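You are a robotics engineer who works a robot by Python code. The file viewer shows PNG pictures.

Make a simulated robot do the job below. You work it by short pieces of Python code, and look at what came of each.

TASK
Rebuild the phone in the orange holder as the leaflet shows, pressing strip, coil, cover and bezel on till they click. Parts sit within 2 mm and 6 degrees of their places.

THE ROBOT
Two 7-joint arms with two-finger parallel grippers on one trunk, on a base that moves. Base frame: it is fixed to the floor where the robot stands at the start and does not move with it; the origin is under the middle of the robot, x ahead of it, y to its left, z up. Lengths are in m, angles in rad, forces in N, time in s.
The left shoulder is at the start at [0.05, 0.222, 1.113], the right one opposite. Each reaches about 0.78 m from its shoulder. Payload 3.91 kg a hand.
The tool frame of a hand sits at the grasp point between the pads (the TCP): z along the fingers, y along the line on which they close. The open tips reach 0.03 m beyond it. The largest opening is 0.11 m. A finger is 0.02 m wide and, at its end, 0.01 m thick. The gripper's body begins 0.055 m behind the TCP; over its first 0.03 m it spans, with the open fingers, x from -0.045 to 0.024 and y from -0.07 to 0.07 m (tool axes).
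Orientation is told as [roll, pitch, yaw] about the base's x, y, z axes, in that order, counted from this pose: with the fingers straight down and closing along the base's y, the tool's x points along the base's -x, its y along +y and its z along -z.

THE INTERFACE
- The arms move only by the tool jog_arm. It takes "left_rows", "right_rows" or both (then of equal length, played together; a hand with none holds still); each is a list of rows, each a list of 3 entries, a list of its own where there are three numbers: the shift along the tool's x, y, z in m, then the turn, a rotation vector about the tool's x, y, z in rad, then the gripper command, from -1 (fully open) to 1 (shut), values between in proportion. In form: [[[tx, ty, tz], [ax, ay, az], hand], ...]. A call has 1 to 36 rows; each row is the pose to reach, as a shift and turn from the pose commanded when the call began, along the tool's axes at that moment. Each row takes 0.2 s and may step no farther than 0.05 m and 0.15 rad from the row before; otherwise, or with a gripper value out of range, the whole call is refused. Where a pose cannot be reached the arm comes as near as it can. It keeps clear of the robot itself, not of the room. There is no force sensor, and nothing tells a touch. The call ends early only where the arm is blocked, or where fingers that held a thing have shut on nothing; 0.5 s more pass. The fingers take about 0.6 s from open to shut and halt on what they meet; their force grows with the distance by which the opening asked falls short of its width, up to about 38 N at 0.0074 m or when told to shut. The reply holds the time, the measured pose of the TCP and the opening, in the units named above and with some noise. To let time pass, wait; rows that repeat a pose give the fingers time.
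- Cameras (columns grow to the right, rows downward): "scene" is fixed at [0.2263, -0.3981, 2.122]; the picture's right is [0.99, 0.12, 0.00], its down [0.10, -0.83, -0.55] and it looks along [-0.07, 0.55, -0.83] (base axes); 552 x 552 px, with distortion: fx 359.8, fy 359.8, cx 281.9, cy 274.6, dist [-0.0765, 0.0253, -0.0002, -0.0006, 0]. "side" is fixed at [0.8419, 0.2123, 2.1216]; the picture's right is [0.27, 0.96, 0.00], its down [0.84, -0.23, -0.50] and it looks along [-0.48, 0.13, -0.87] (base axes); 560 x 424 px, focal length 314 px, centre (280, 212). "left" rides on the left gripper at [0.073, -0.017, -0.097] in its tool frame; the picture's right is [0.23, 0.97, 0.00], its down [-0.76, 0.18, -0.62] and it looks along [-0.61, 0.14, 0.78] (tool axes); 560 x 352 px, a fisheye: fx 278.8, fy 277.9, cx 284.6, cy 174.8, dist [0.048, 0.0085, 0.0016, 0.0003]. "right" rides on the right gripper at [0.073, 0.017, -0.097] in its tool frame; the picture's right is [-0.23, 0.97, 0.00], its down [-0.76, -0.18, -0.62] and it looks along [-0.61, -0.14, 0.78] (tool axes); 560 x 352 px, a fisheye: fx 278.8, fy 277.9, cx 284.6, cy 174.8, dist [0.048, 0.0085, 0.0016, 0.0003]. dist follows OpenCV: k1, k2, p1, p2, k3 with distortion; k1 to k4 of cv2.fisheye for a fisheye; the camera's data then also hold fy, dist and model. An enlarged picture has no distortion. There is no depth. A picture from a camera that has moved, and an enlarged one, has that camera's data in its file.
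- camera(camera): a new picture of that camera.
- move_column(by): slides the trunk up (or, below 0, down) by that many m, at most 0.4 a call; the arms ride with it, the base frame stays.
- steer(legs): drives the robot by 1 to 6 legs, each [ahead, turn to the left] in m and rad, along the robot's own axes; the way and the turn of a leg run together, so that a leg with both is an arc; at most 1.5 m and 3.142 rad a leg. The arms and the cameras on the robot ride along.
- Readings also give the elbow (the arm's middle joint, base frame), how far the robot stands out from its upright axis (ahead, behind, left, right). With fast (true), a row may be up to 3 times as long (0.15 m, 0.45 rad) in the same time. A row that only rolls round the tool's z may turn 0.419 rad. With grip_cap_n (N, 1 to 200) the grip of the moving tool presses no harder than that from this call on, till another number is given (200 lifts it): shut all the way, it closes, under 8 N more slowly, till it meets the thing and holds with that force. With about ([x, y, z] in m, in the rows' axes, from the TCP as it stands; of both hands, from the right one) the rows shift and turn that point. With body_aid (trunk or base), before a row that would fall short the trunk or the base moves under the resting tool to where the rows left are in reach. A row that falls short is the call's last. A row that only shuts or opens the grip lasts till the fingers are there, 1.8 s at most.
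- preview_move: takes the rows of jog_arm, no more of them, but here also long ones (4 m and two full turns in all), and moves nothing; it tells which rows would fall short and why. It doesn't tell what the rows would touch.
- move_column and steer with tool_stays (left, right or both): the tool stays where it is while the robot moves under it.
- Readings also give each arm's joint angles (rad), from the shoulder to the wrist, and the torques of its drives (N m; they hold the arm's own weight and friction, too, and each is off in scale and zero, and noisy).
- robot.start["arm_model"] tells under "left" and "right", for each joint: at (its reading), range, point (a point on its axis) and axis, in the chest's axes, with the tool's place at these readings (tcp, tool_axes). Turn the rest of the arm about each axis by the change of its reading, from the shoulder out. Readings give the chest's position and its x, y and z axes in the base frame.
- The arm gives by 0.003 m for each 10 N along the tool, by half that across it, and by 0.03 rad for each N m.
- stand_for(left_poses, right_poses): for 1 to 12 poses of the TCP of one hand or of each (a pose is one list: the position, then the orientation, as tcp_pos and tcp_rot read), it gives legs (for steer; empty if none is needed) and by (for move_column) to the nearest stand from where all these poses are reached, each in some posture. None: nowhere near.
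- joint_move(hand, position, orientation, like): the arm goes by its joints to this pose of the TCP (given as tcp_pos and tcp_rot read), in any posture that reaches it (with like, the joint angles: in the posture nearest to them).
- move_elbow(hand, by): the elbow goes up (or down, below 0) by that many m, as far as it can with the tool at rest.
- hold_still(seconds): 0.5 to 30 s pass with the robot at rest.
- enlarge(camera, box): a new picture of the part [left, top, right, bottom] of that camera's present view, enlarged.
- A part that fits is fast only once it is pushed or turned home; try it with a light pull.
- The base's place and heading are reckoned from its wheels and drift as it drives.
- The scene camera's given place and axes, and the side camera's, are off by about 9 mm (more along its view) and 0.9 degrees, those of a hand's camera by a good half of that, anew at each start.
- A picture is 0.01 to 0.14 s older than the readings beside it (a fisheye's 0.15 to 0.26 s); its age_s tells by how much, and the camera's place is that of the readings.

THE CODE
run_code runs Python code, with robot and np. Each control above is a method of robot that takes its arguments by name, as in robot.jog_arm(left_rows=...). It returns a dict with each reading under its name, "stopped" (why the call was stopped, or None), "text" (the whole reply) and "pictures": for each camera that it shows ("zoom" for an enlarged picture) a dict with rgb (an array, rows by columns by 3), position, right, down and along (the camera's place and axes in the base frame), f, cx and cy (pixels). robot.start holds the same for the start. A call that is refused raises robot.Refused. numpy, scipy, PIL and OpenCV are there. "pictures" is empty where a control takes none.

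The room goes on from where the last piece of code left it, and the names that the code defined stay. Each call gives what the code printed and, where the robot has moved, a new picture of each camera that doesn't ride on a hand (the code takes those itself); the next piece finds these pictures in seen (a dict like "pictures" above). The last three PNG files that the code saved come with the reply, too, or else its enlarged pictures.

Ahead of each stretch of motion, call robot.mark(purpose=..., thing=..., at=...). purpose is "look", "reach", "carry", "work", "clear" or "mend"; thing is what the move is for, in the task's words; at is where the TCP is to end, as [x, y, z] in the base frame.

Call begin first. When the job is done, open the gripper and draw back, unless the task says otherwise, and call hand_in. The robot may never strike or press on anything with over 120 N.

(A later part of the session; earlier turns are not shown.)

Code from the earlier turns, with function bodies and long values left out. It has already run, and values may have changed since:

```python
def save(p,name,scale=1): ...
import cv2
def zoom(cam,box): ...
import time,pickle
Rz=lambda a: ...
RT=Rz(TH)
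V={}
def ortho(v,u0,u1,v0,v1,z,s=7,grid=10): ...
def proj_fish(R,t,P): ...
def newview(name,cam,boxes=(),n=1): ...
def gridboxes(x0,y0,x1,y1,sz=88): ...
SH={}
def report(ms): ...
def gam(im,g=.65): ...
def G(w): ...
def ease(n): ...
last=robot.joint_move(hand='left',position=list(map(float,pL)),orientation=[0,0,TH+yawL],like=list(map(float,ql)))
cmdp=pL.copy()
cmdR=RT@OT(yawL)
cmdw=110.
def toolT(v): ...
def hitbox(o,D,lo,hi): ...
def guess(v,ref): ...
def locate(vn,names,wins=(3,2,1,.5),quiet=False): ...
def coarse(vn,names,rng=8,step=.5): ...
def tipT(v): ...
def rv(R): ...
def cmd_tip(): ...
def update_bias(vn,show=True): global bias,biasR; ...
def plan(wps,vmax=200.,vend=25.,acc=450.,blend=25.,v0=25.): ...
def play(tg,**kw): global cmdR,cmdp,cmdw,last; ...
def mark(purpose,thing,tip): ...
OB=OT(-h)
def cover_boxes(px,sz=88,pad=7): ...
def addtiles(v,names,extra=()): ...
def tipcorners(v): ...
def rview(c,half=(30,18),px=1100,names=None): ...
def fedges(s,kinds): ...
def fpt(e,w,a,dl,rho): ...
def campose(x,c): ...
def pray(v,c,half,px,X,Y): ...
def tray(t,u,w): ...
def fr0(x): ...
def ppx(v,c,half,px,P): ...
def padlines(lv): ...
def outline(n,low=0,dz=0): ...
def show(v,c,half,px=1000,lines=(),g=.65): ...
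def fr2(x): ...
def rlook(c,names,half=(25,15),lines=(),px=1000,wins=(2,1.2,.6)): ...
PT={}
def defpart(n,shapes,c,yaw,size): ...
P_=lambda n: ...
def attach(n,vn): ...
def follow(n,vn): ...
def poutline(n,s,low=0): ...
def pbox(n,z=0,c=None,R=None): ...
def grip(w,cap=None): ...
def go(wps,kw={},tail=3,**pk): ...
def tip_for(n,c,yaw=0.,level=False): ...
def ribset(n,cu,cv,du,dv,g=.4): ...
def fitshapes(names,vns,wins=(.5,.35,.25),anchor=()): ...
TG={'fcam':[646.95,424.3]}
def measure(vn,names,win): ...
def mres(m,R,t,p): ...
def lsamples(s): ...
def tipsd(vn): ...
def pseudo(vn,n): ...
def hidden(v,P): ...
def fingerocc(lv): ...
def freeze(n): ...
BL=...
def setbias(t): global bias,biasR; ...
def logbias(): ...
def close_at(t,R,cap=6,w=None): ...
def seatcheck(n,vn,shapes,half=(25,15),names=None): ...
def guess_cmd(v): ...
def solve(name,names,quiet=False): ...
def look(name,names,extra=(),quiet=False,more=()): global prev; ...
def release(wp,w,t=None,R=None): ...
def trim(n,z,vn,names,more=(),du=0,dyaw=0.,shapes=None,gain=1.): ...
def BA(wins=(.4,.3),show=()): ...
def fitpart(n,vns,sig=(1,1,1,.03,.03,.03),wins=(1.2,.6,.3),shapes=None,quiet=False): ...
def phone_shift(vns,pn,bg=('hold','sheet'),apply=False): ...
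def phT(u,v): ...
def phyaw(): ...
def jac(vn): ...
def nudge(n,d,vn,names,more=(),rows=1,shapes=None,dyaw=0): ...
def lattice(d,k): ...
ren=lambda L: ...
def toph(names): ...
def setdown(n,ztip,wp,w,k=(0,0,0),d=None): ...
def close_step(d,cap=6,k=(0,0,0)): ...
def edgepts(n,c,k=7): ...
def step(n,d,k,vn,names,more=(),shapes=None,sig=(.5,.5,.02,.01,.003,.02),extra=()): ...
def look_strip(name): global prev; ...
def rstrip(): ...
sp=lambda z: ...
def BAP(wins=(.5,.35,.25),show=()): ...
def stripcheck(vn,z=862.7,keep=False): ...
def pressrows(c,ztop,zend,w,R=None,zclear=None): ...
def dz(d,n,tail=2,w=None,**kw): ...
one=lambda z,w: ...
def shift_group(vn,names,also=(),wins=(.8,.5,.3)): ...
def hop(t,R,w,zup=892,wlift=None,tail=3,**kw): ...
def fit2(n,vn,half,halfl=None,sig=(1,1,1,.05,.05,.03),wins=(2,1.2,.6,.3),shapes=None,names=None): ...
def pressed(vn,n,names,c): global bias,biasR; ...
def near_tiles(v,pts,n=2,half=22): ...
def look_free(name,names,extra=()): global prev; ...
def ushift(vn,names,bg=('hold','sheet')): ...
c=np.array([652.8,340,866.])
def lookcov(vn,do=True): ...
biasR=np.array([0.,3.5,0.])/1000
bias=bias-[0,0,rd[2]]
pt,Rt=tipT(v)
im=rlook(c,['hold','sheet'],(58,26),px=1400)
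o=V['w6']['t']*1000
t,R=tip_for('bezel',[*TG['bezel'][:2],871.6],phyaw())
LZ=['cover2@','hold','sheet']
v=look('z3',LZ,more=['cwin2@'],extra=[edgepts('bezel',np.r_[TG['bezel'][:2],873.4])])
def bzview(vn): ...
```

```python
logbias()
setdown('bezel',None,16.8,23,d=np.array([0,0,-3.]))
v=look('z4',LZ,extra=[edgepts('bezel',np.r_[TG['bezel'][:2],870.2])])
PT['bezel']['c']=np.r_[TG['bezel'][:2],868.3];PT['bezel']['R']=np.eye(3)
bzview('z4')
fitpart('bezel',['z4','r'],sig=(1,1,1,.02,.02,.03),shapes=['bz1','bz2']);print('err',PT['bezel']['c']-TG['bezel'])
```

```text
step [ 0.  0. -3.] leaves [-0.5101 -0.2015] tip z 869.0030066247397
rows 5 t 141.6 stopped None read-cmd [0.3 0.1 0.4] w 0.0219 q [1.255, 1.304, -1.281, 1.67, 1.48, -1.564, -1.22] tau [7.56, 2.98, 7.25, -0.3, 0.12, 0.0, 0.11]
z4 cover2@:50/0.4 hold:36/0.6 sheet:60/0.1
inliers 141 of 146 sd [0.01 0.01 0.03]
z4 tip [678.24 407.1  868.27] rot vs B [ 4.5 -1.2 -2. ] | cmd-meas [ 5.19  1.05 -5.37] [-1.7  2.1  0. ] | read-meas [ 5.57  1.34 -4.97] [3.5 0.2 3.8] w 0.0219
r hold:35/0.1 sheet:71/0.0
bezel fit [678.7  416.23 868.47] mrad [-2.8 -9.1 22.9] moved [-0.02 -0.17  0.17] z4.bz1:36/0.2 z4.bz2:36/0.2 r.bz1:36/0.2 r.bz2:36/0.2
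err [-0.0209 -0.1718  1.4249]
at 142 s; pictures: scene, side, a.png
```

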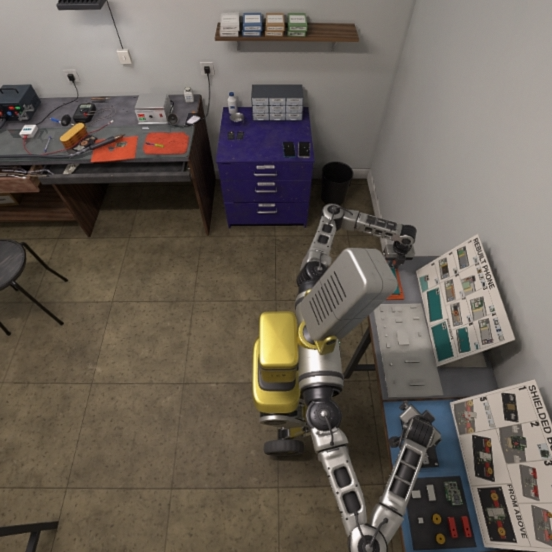

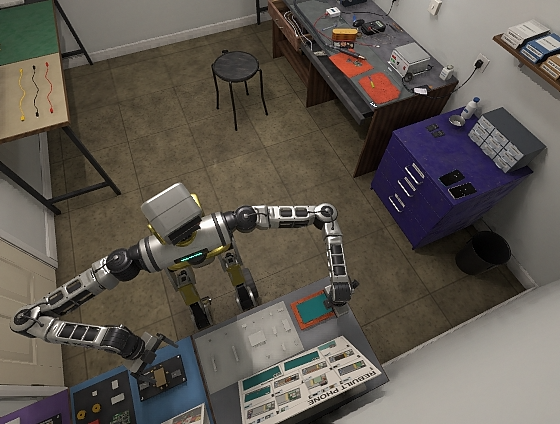

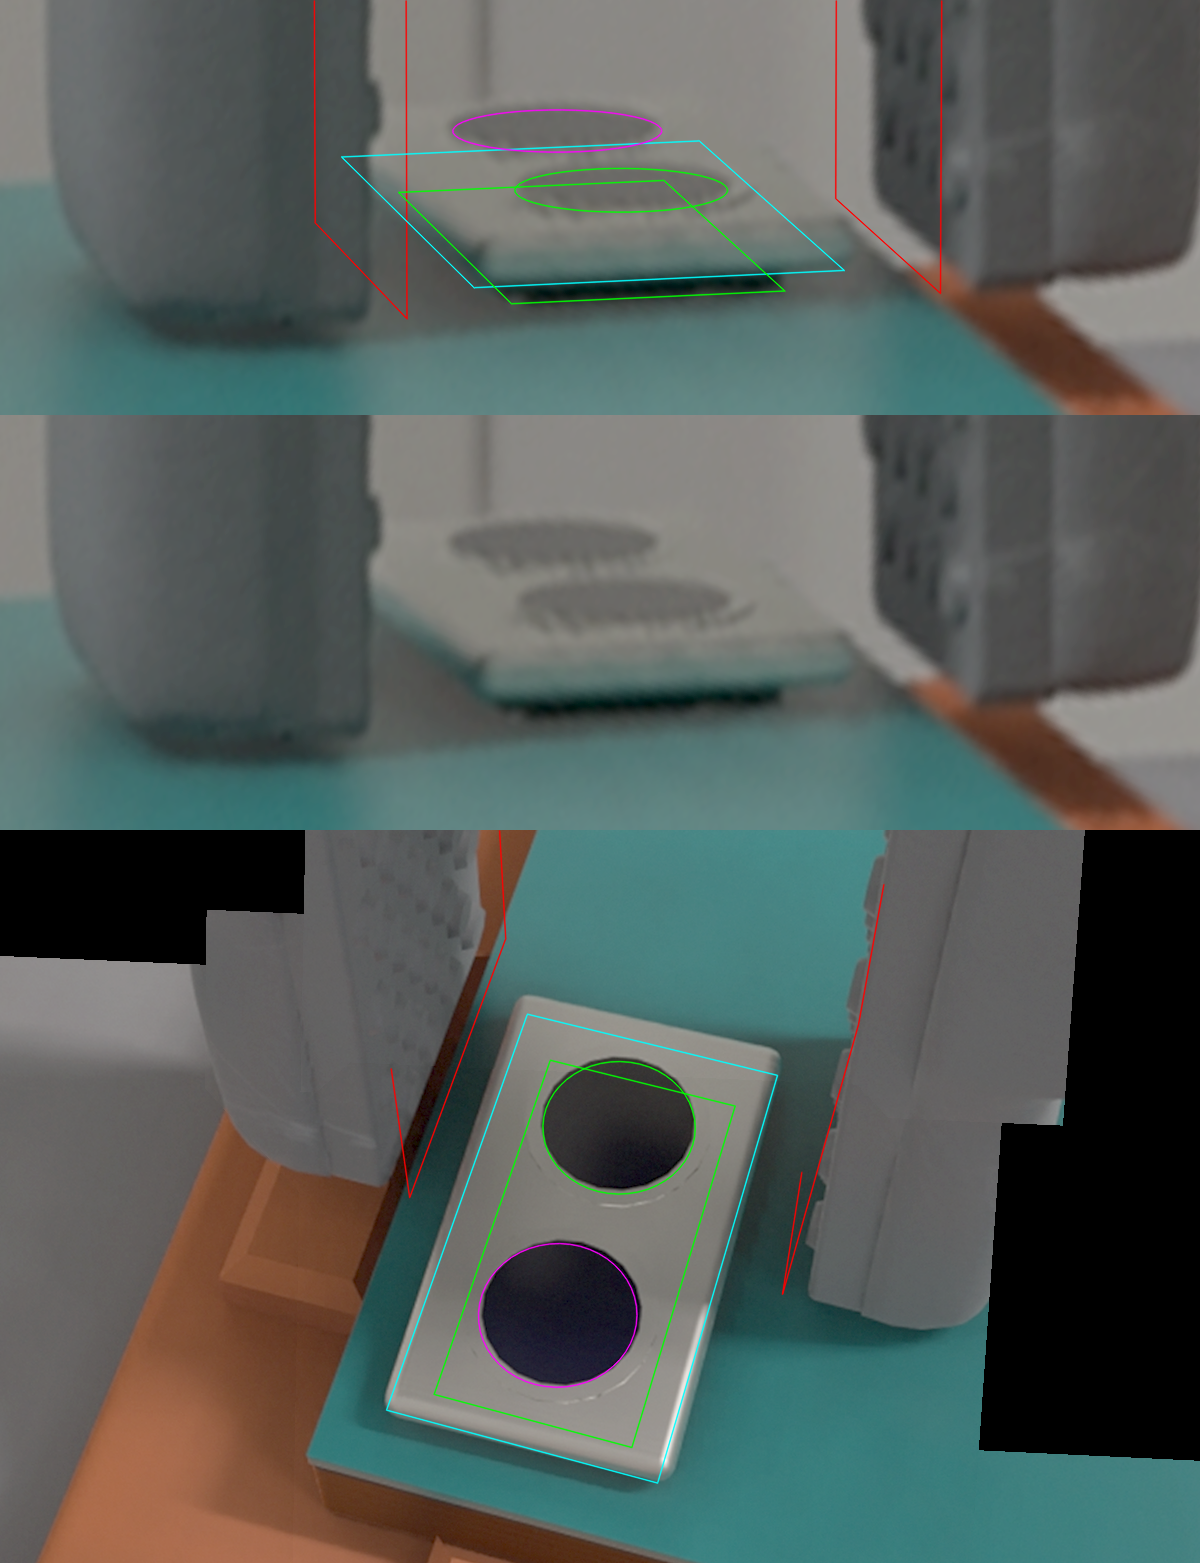

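```python
logbias();b_bz=(bias.copy(),biasR.copy());cmd_z4=(cmdp.copy(),cmdR.copy())
cp=[678.7,416.3]
mark('work','bezel',[*cp,869.5])
play(pressrows(cp,870.8,861.8,0,zclear=874.2),grip_cap_n=15);time.sleep(.8)
rd=RT.T@(np.array(last['left_tcp_pos'])-cmdp)*1000
bias=bias-[0,0,rd[2]]
v=look('z5',LZ,extra=[edgepts('bezel',np.r_[TG['bezel'][:2],869.])])
PT['bezel']['c'][2]-=1.2
bzview('z5')
```

```text
rows 11 t 144.9 stopped None read-cmd [-0.7  0.1  7.9] w 0.0001 q [1.248, 1.311, -1.271, 1.642, 1.482, -1.56, -1.251] tau [2.66, 1.04, 2.6, -0.62, 0.11, 0.56, 0.1]
z5 cover2@:31/0.5 hold:33/0.4 sheet:76/0.1
inliers 137 of 140 sd [0.01 0.01 0.03]
z5 tip [679.04 416.25 869.81] rot vs B [ 5.2 -7.8 -0.4] | cmd-meas [  4.85   1.1  -13.38] [-2.3  8.7 -1.5] | read-meas [ 4.33  1.32 -5.51] [1.8 0.8 2.2] w 0.0001
r hold:37/0.2 sheet:72/0.0
at 145 s; pictures: scene, side, a.png
```

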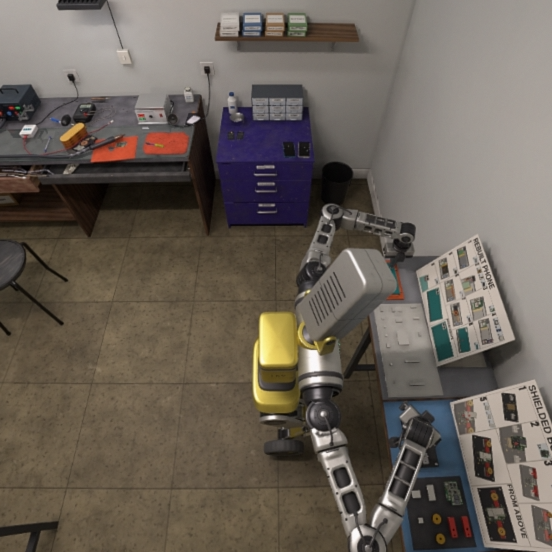

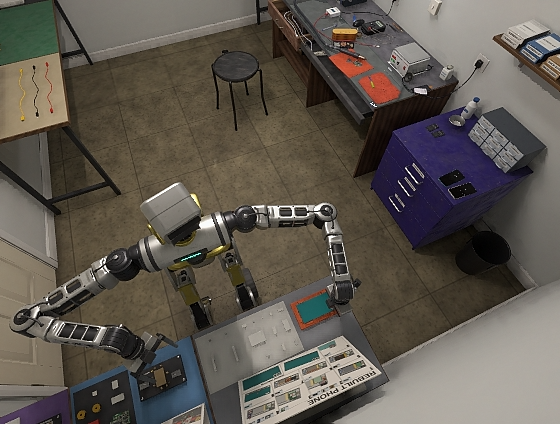

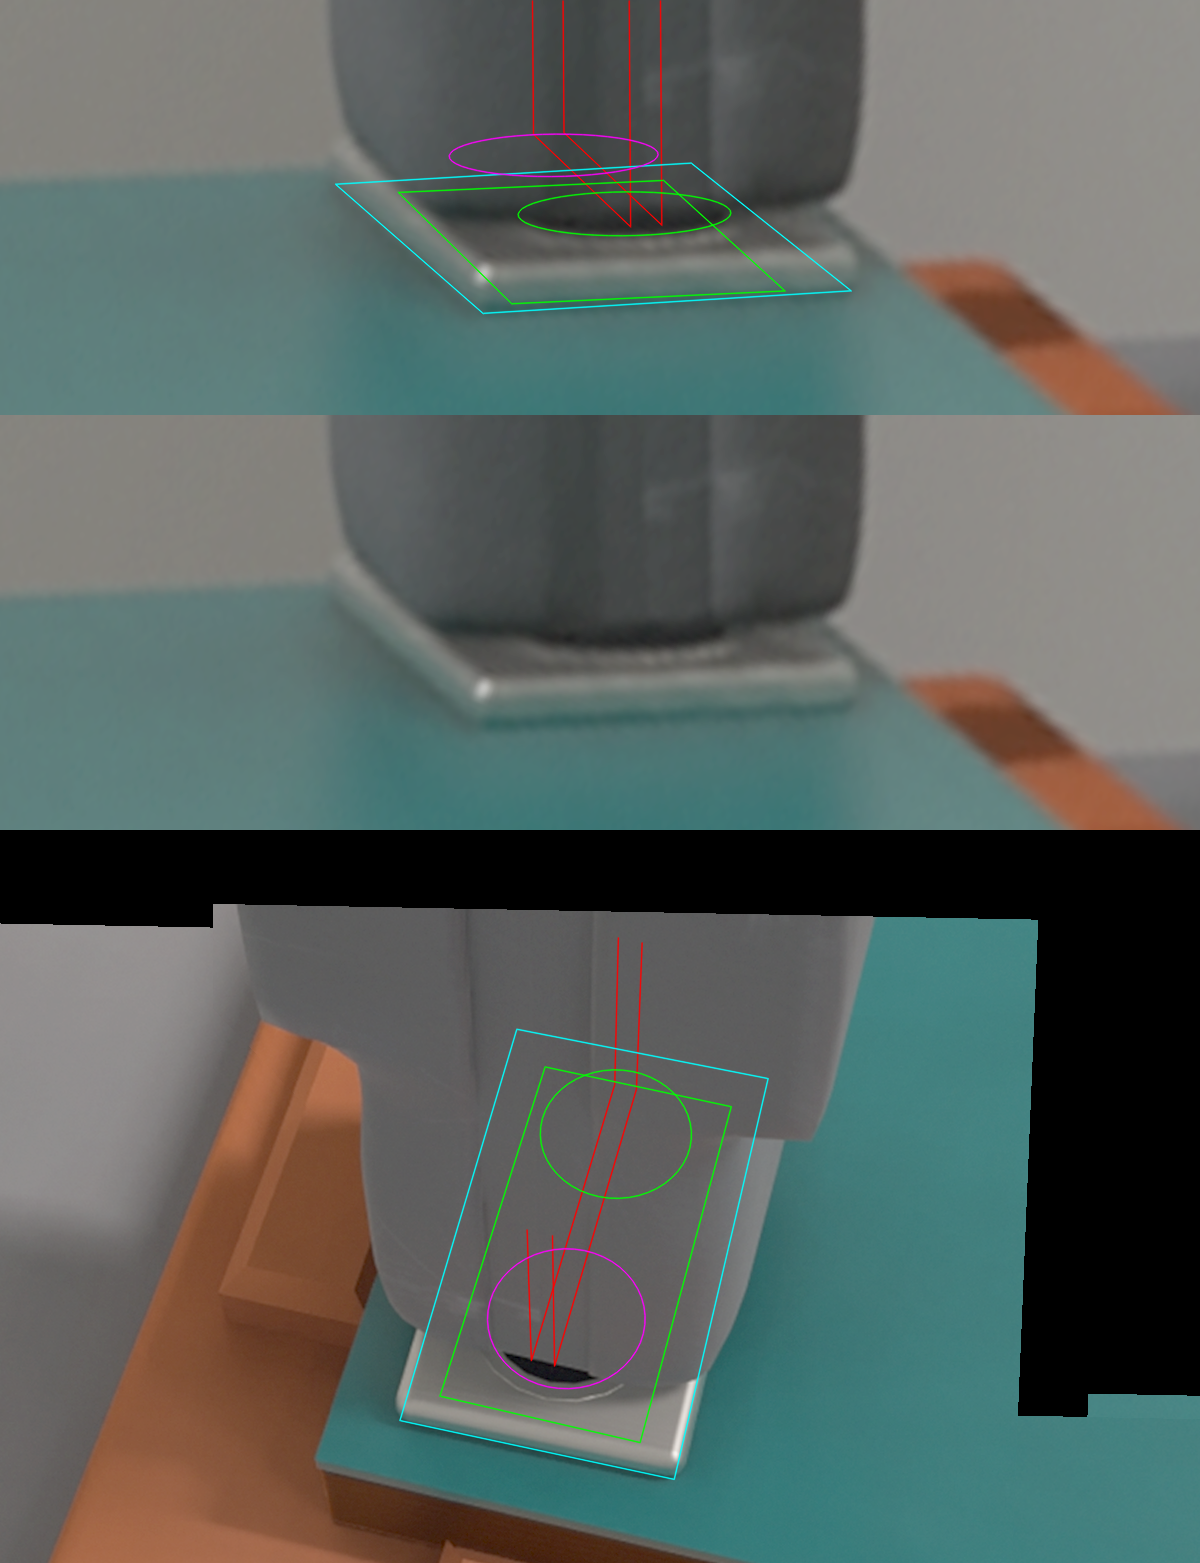

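```python
bias,biasR=b_bz[0].copy(),b_bz[1].copy();R=Rz(.018)@OB
mark('work','bezel',[*cp,868])
one=lambda t,w:plan([(t,R,w)])[-1]
play([one([*cp,868],0),one([*cp,873],0),one([*cp,873.5],0),one([*cp,873.5],24),one([*cp,870.5],24)]+[one([*cp,868.0],24)]*3,grip_cap_n=15);time.sleep(.8)
v=look('z6',LZ,extra=[edgepts('bezel',np.r_[TG['bezel'][:2],869.])])
bzview('z6')
fitpart('bezel',['z6','r'],sig=(1,1,1,.02,.02,.03),shapes=['bz1','bz2']);print('err',PT['bezel']['c']-TG['bezel'])
```

```text
rows 8 t 146.8 stopped None read-cmd [ 0.2 -0.2  1.2] w 0.0239 q [1.244, 1.307, -1.267, 1.635, 1.491, -1.567, -1.241] tau [7.58, 3.02, 7.56, -0.34, 0.17, -0.07, 0.18]
z6 cover2@:46/0.3 hold:35/0.4 sheet:72/0.1
inliers 142 of 153 sd [0.01 0.01 0.04]
z6 tip [678.82 416.2  868.45] rot vs B [-4.4  3.3 16.5] | cmd-meas [ 5.08  1.15 -5.81] [ 2.8 -1.2  1.5] | read-meas [ 5.29  0.94 -4.65] [ 1.4 -1.3  4.3] w 0.0239
r hold:39/0.1 sheet:72/0.0
bezel fit [678.66 415.8  867.32] mrad [-3.5 -8.6 22.7] moved [-0.03 -0.42  0.05] z6.bz1:36/0.2 z6.bz2:36/0.2 r.bz1:36/0.2 r.bz2:36/0.2
err [-0.0519 -0.5955  0.2736]
at 147 s; pictures: scene, side, a.png
```

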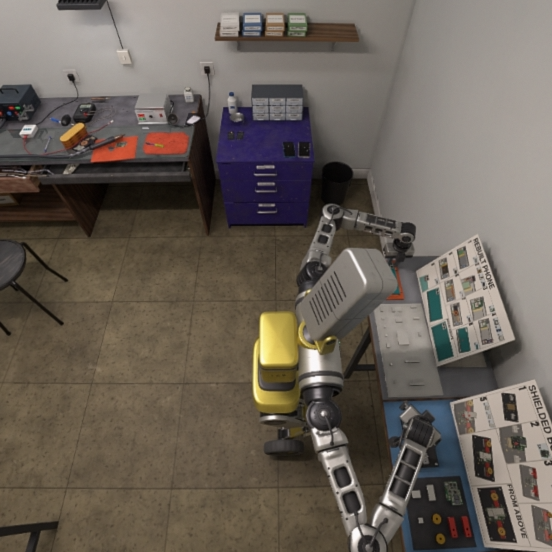

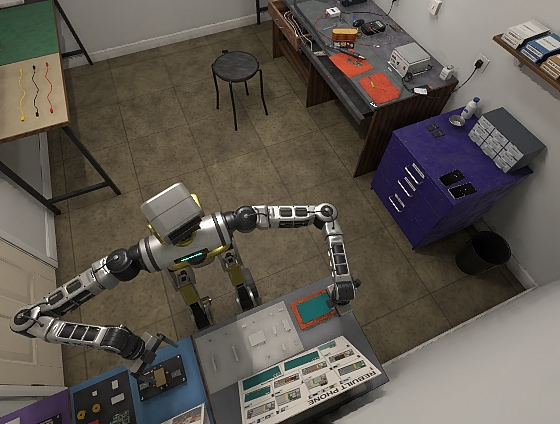

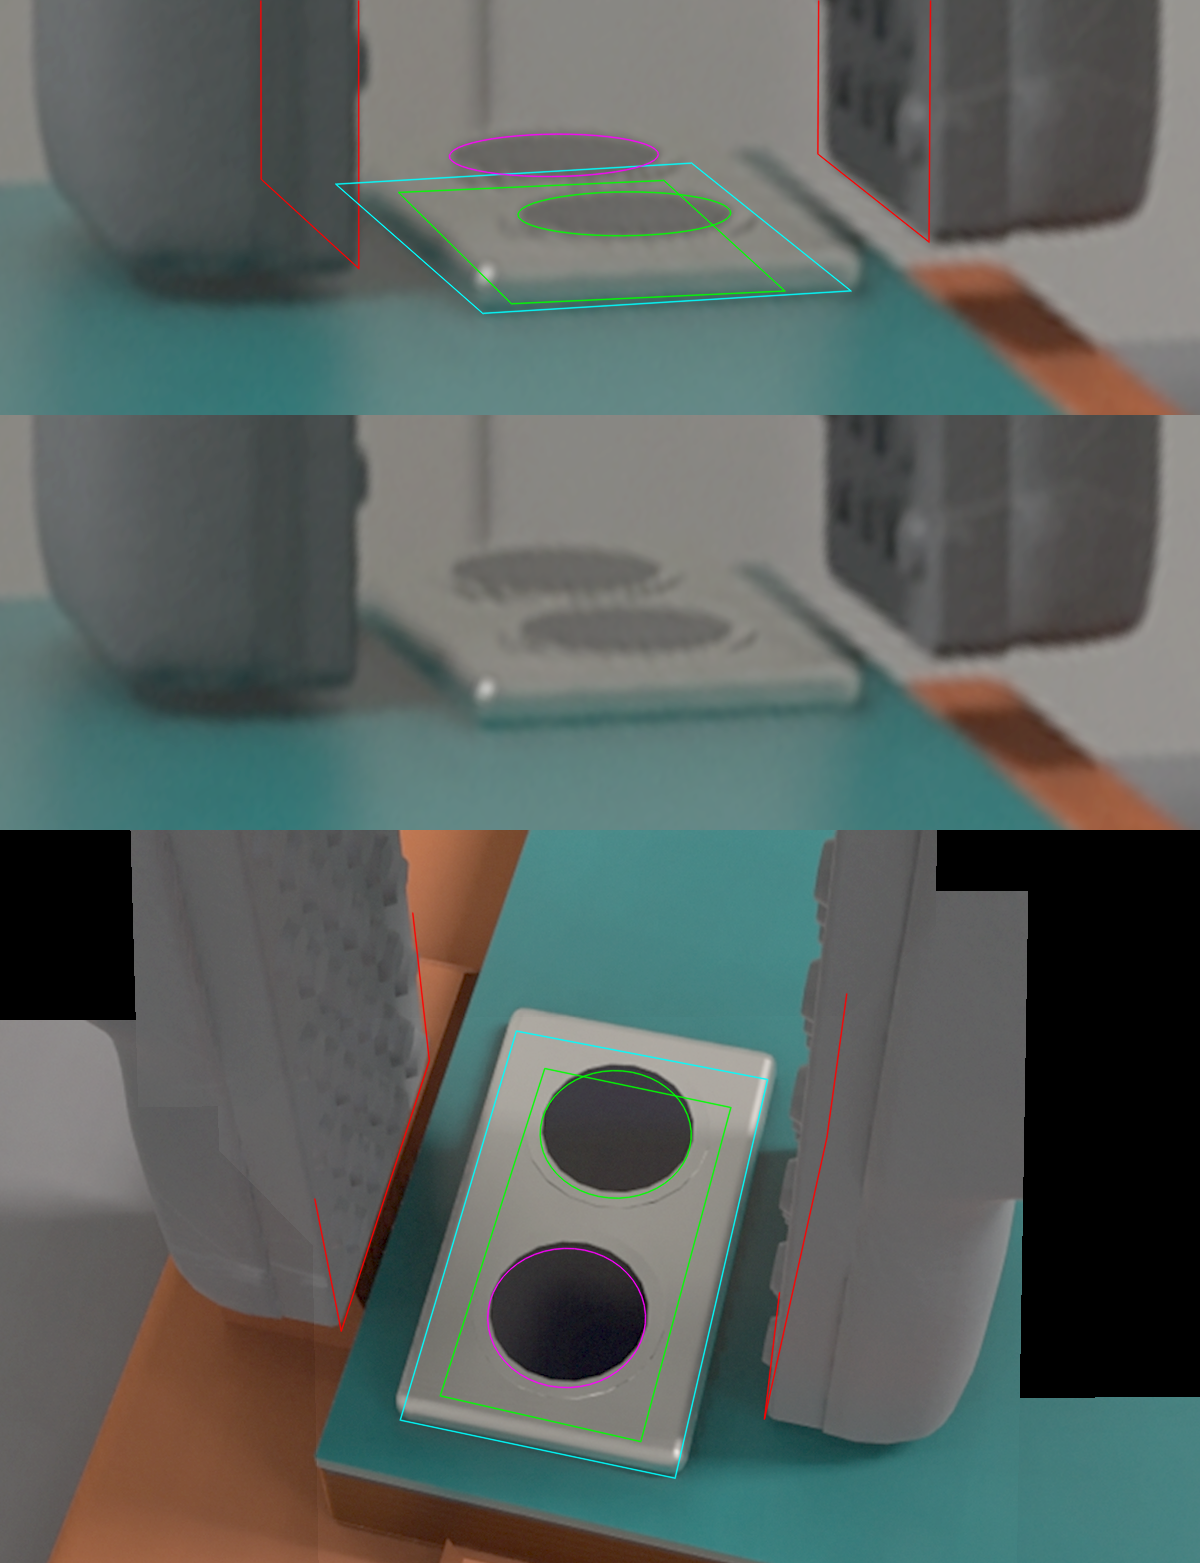

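```python
close_step([0,0,-1],2)
z_a=last['left_tcp_pos'][2]
cw=np.array([660,375,866.]);im0=rlook(cw,['hold','sheet'],(58,26),px=1400);V['rz7']=V['r']
dz(2,2)
print('rose',(last['left_tcp_pos'][2]-z_a)*1000)
im1=rlook(cw,['hold','sheet'],(58,26),px=1400);V['rz8']=V['r']
save(np.vstack([im0,im1]),'a.png')
for k in('rz7','rz8'):
    fitpart('bezel',[k],sig=(1,.01,2,.01,.01,.01),wins=(2,1.2,.6,.3),shapes=['bz1','bz2'])
v=look_free('z8',LZ,extra=[edgepts('bezel',np.r_[TG['bezel'][:2],869.])])
save(np.vstack([show(V[k],np.array([668,425,866.]),(38,18),1200,[],.55) for k in('z6','z8')]),'b.png')
```

```text
rows 2 t 148.5 stopped None read-cmd [ 0.6 -1.1 -0.4] w 0.0166 q [1.241, 1.309, -1.265, 1.639, 1.489, -1.562, -1.236] tau [8.16, 3.15, 7.06, -0.08, 0.15, 0.01, 0.07]
r hold:38/0.1 sheet:71/0.0
rows 4 t 149.4 stopped None read-cmd [0.3 0.5 0.5] w 0.0167 q [1.243, 1.309, -1.265, 1.639, 1.491, -1.566, -1.236] tau [7.98, 3.67, 7.67, -0.06, 0.13, -0.04, 0.1]
rose 2.9000000000000137
r hold:39/0.1 sheet:72/0.0
bezel fit [678.65 415.8  867.33] mrad [  3.  -12.8  24.3] moved [-0.02 -0.    0.  ] rz7.bz1:34/0.2 rz7.bz2:36/0.1
bezel fit [678.52 415.8  867.69] mrad [  3.9 -20.8  25.2] moved [-0.12 -0.    0.36] rz8.bz1:36/0.3 rz8.bz2:35/0.2
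at 149 s; pictures: scene, side, a.png, b.png
```

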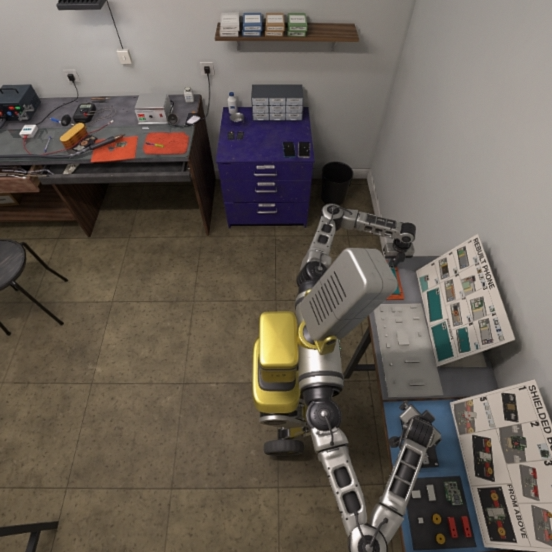

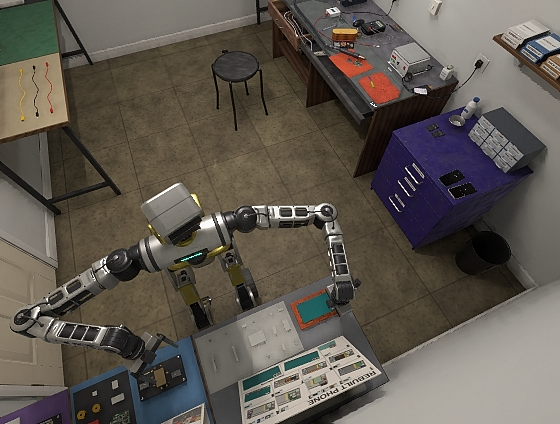

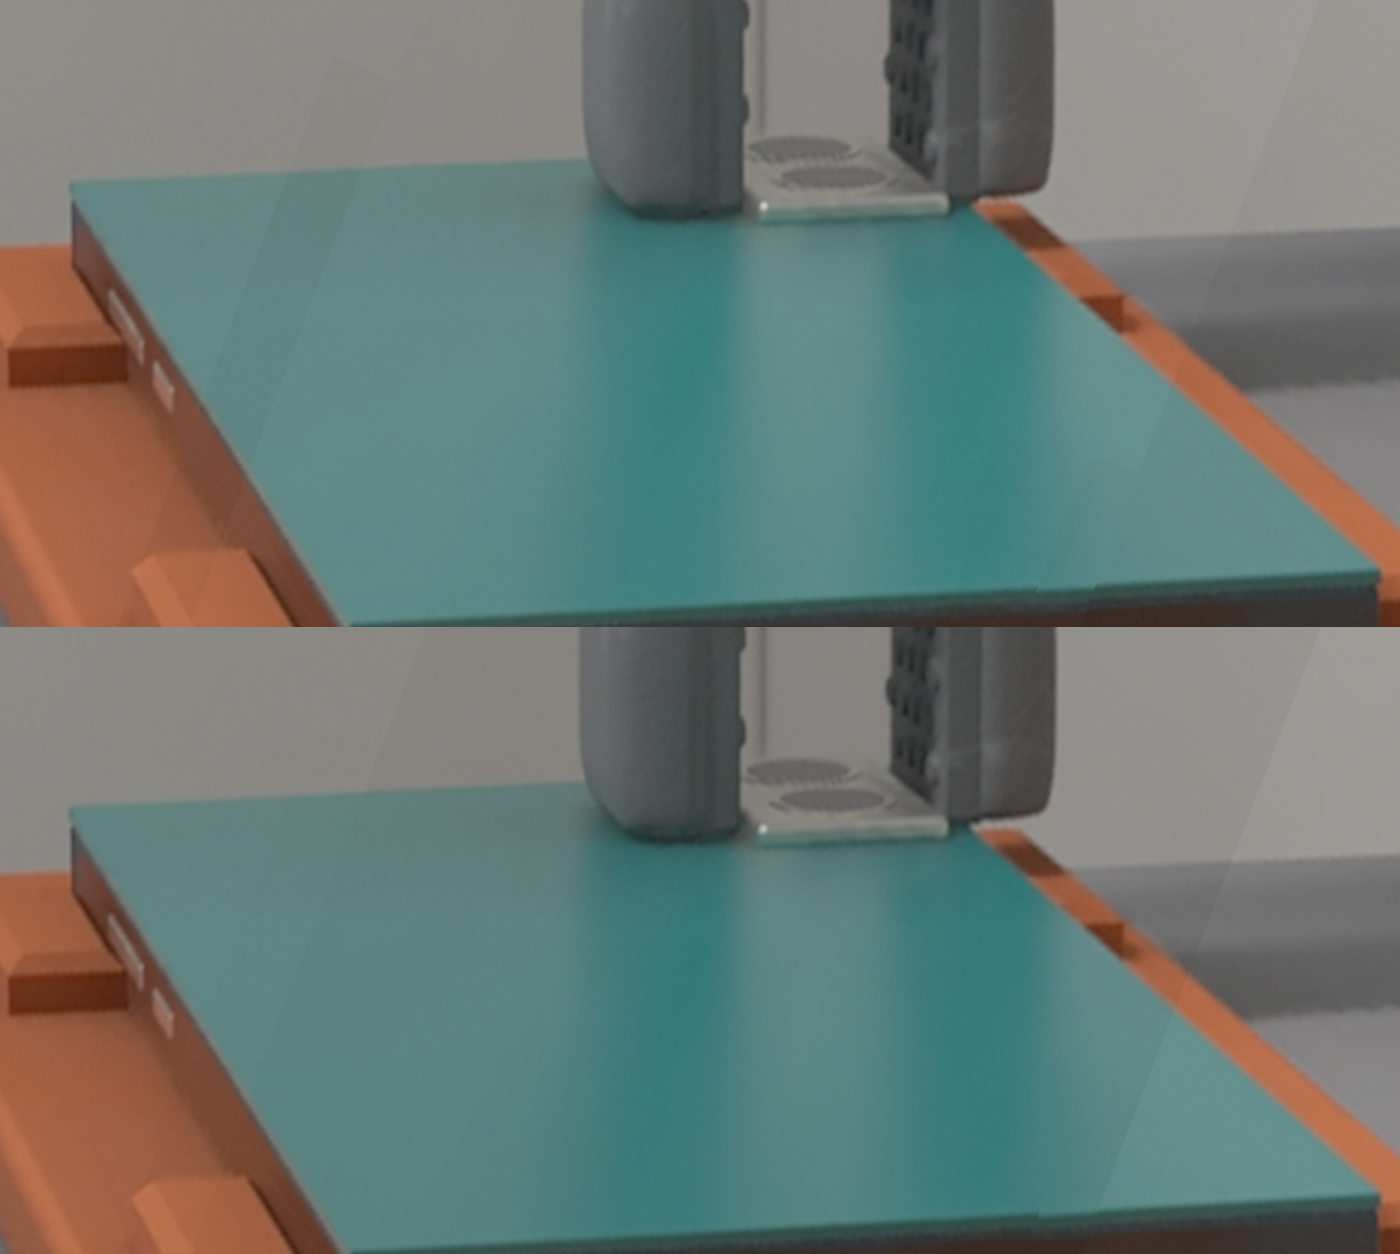

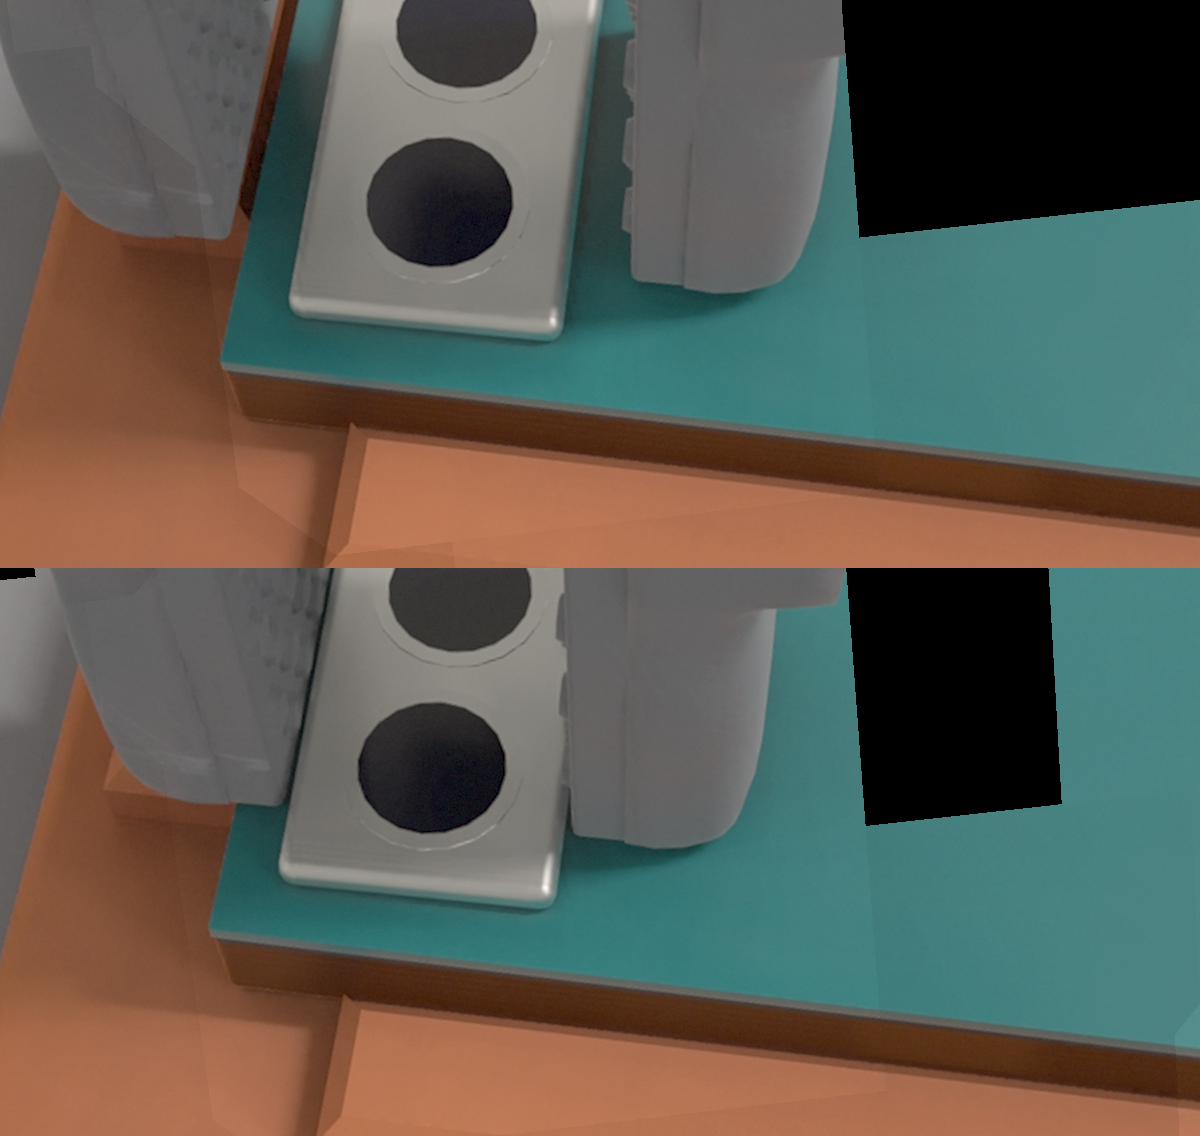

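```python
ps=[np.array(p) for p in([617,433,863.5],[679,405,868.],[616,279,863.],[689,279,863.])]
rows=[]
for k in('rz7','rz8'):
    r=np.hstack([show(V[k],p,(7,8) if i!=1 else (11,8*11/7),350,[],.7)[:398] for i,p in enumerate(ps)]);r=np.ascontiguousarray(r)
    for y in range(0,398,50): r[y,::12]=(255,255,0)
    rows.append(r)
save(np.vstack(rows),'a.png')
m=locate('z8',['hold','sheet'],(1.3,.8,.5,.3),True);report(m);print(tipT(V['z8'])[0],cmd_tip()[0]-bias)
```

```text
z8 hold:33/0.1 sheet:74/0.1
[678.5882 415.4513 868.2523] [678.8154 416.1986 869.4459]
at 149 s; pictures: a.png
```

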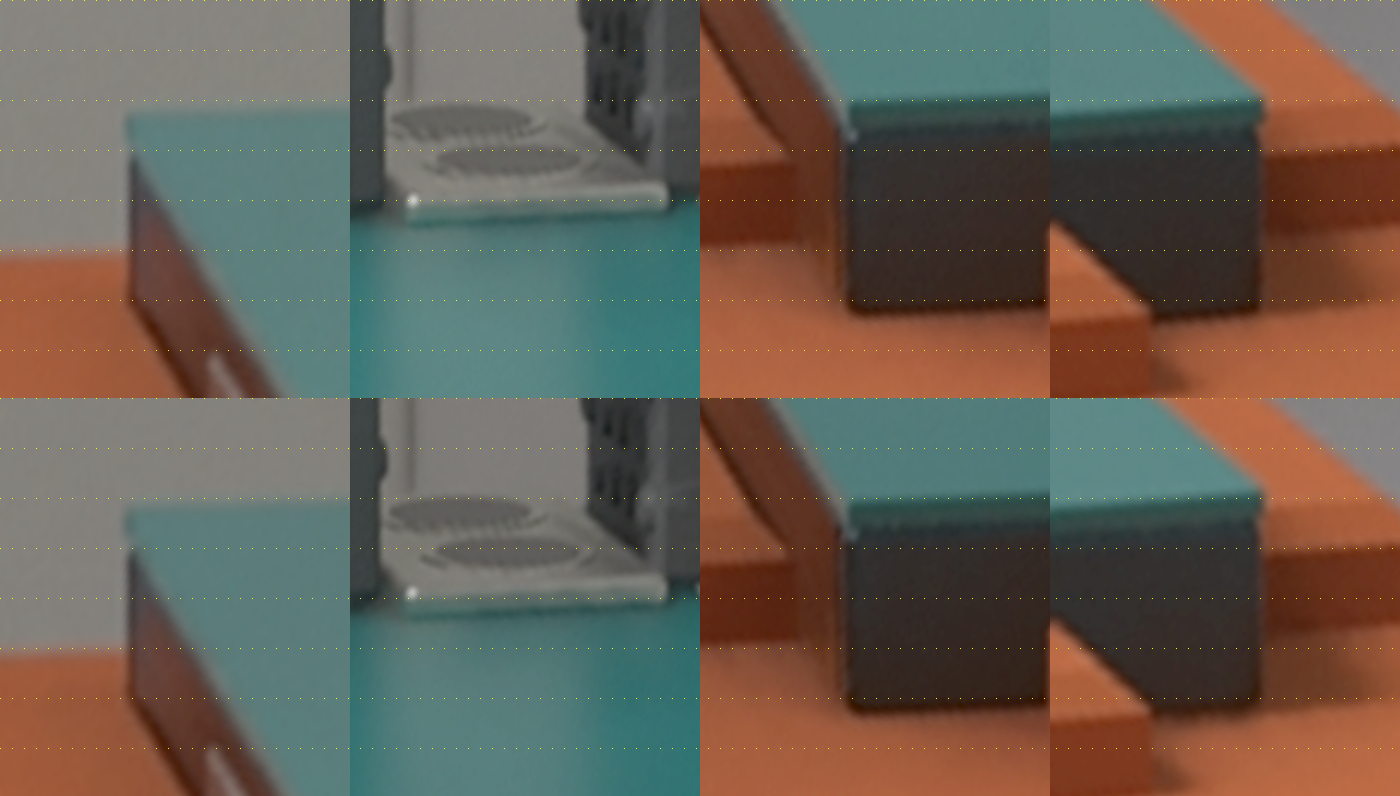

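```python
tE=np.array([625,385,985.]);mark('clear','phone',tE)
print(G(110),G(105))
p1,R1,_=lattice([0,0,-1],(0,0,0))
sv=(cmdp.copy(),cmdR.copy(),cmdw);cmdp,cmdR,cmdw=p1,R1,26
wE=110 if G(110)>=-1 else 105
up=plan([([678.7,416.3,915],Rz(.018)@OB,40),(tE,OB,wE-.01)],blend=30,vend=40)
cmdp,cmdR,cmdw=sv
play([(p1,R1,0),(p1,R1,19.5),(p1,R1,26)]+up,grip_cap_n=2);time.sleep(1.5)
v=newview('end','left');guess_cmd(v);prev='end'
q=proj_fish(v['R'],v['t'],outline('hold')/1000);v['tiles']=[zoom('left',b) for b in gridboxes(*np.maximum(q.min(0)-6,0),*(q.max(0)+6),60)];addtiles(v,['sheet'])
solve('end',['hold','sheet'])
im=rlook(np.array([652.8,350,866.]),['hold','sheet'],(60,27),px=1300)
save(np.vstack([im,gam(ortho(v,596,710,256,456,867,6.5,grid=0),.65)]),'a.png')
shift_group('end',['cover2@']);print(SH['cover2@']['p'])
fitpart('bezel',['end','r'],sig=(1,1,1,.02,.02,.03),shapes=['bz1','bz2']);print('err',PT['bezel']['c']-TG['bezel'])
save(cv2.resize(v['full']['rgb'],None,fx=2,fy=2),'b.png')
save(robot.enlarge(camera='side',box=[180,250,400,424])['pictures']['zoom']['rgb'],'c.png')
```

```text
-1.0 -0.9090909090909092
rows 10 t 152.0 stopped None read-cmd [-0.6 -0.6  1. ] w 0.1097 q [1.415, 1.408, -1.098, 1.895, 1.644, -1.881, -1.084] tau [5.58, 1.97, 6.68, -0.51, 0.24, 0.03, 0.11]
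end hold:119/0.2 sheet:72/0.1
inliers 178 of 191 sd [0.09 0.07 0.04]
end tip [626.48 385.92 983.57] rot vs B [ 4.1  3.9 -1.9] | cmd-meas [ 3.59  0.23 -4.38] [-1.3 -5.1  3.4] | read-meas [ 3.11 -0.3  -3.37] [ 1.9 -7.9  3.7] w 0.1097
r hold:38/0.1 sheet:71/0.0
[0.36 0.31 1.76] [0.   0.   0.03] [-0.  0.  0.] end cover2@:100/0.2
[653.0643 356.594  867.05    75.8464 156.0386   0.0002   0.    ]
bezel fit [679.11 416.23 867.25] mrad [ 1.9 -8.2 24.1] moved [ 0.59  0.43 -0.43] end.bz1:36/0.1 end.bz2:36/0.1 r.bz1:36/0.1 r.bz2:36/0.1
err [ 0.3961 -0.1702  0.2032]
at 152 s; pictures: scene, side, a.png, b.png, c.png
```

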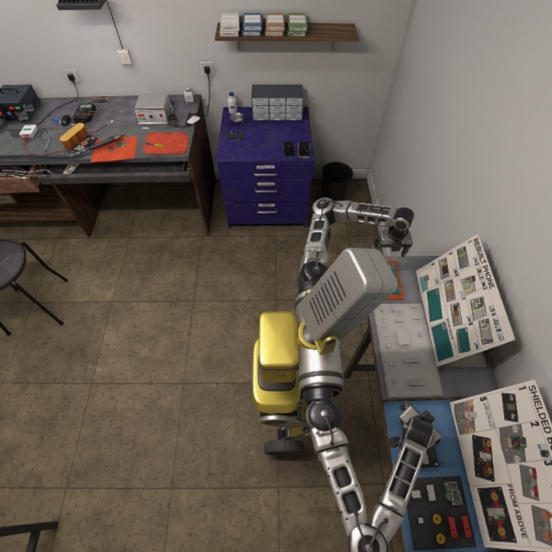

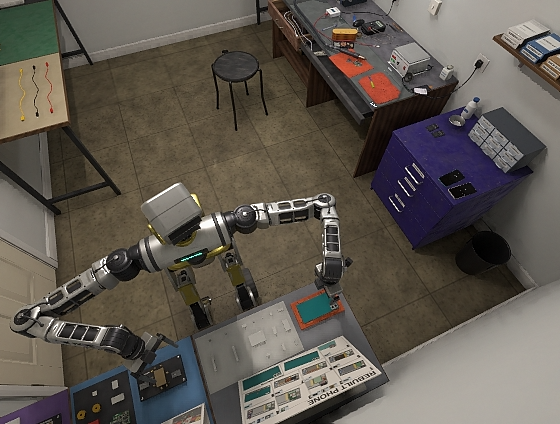

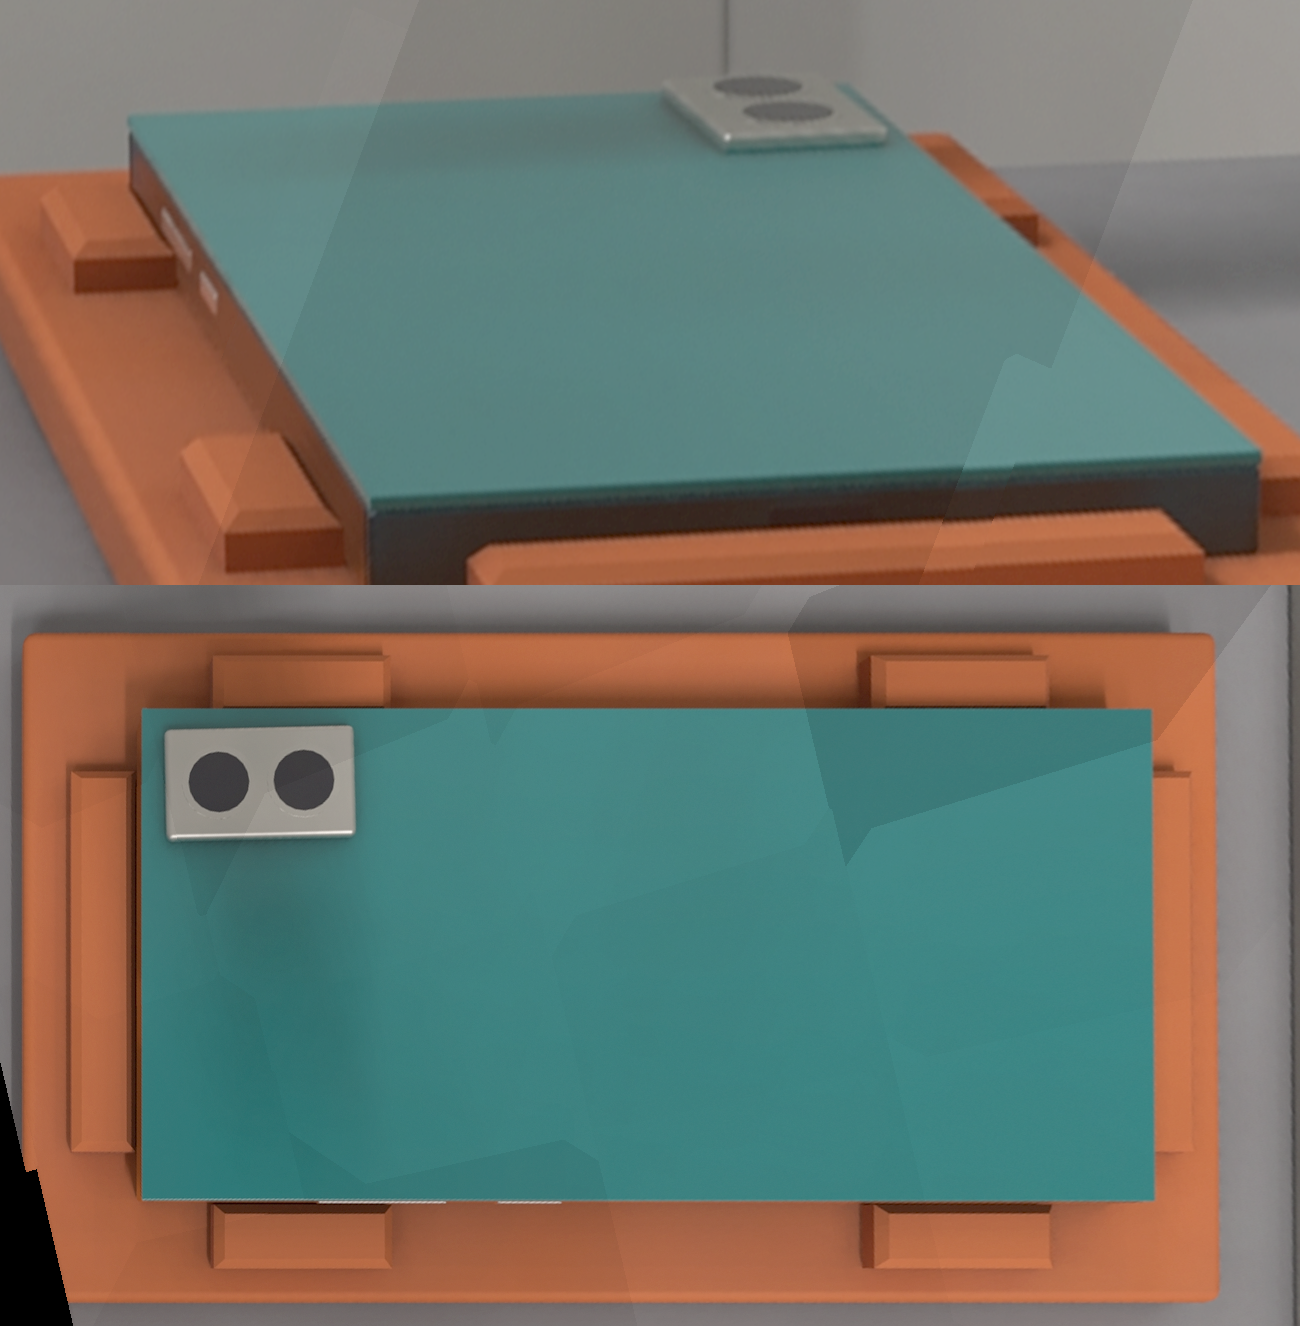

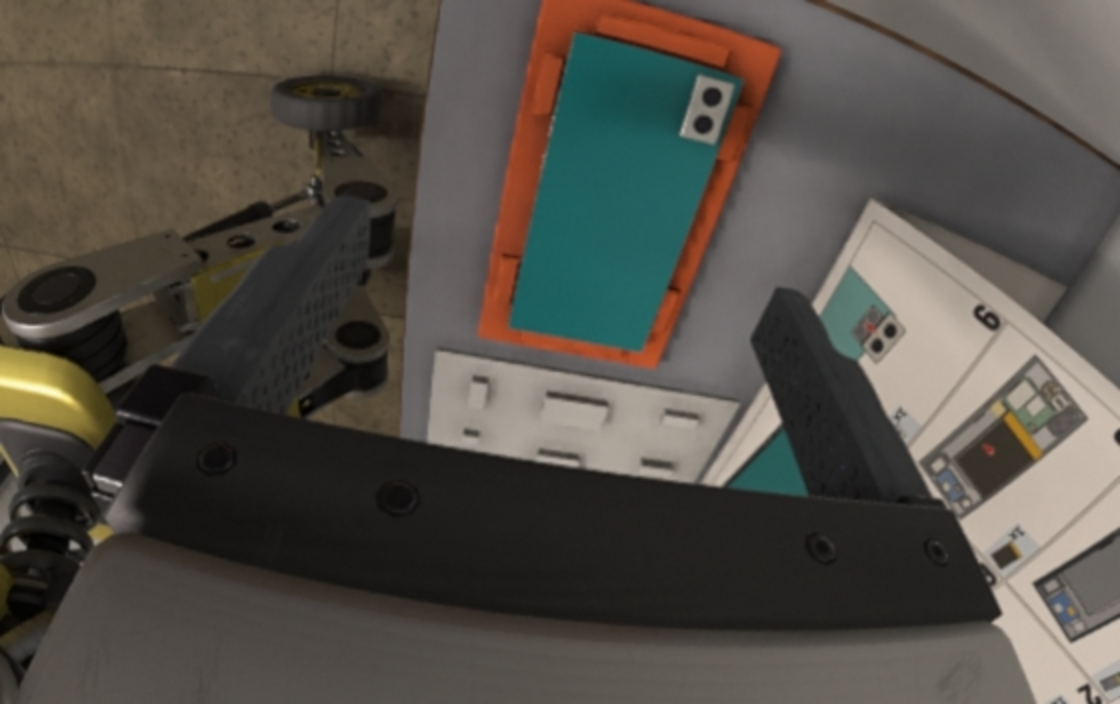

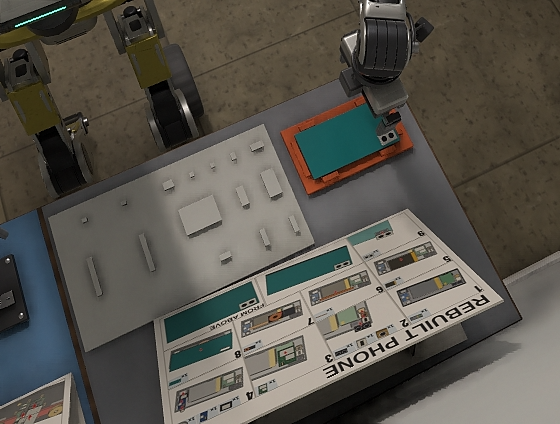

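Request:
hand_in()

```text
Handed in.
```

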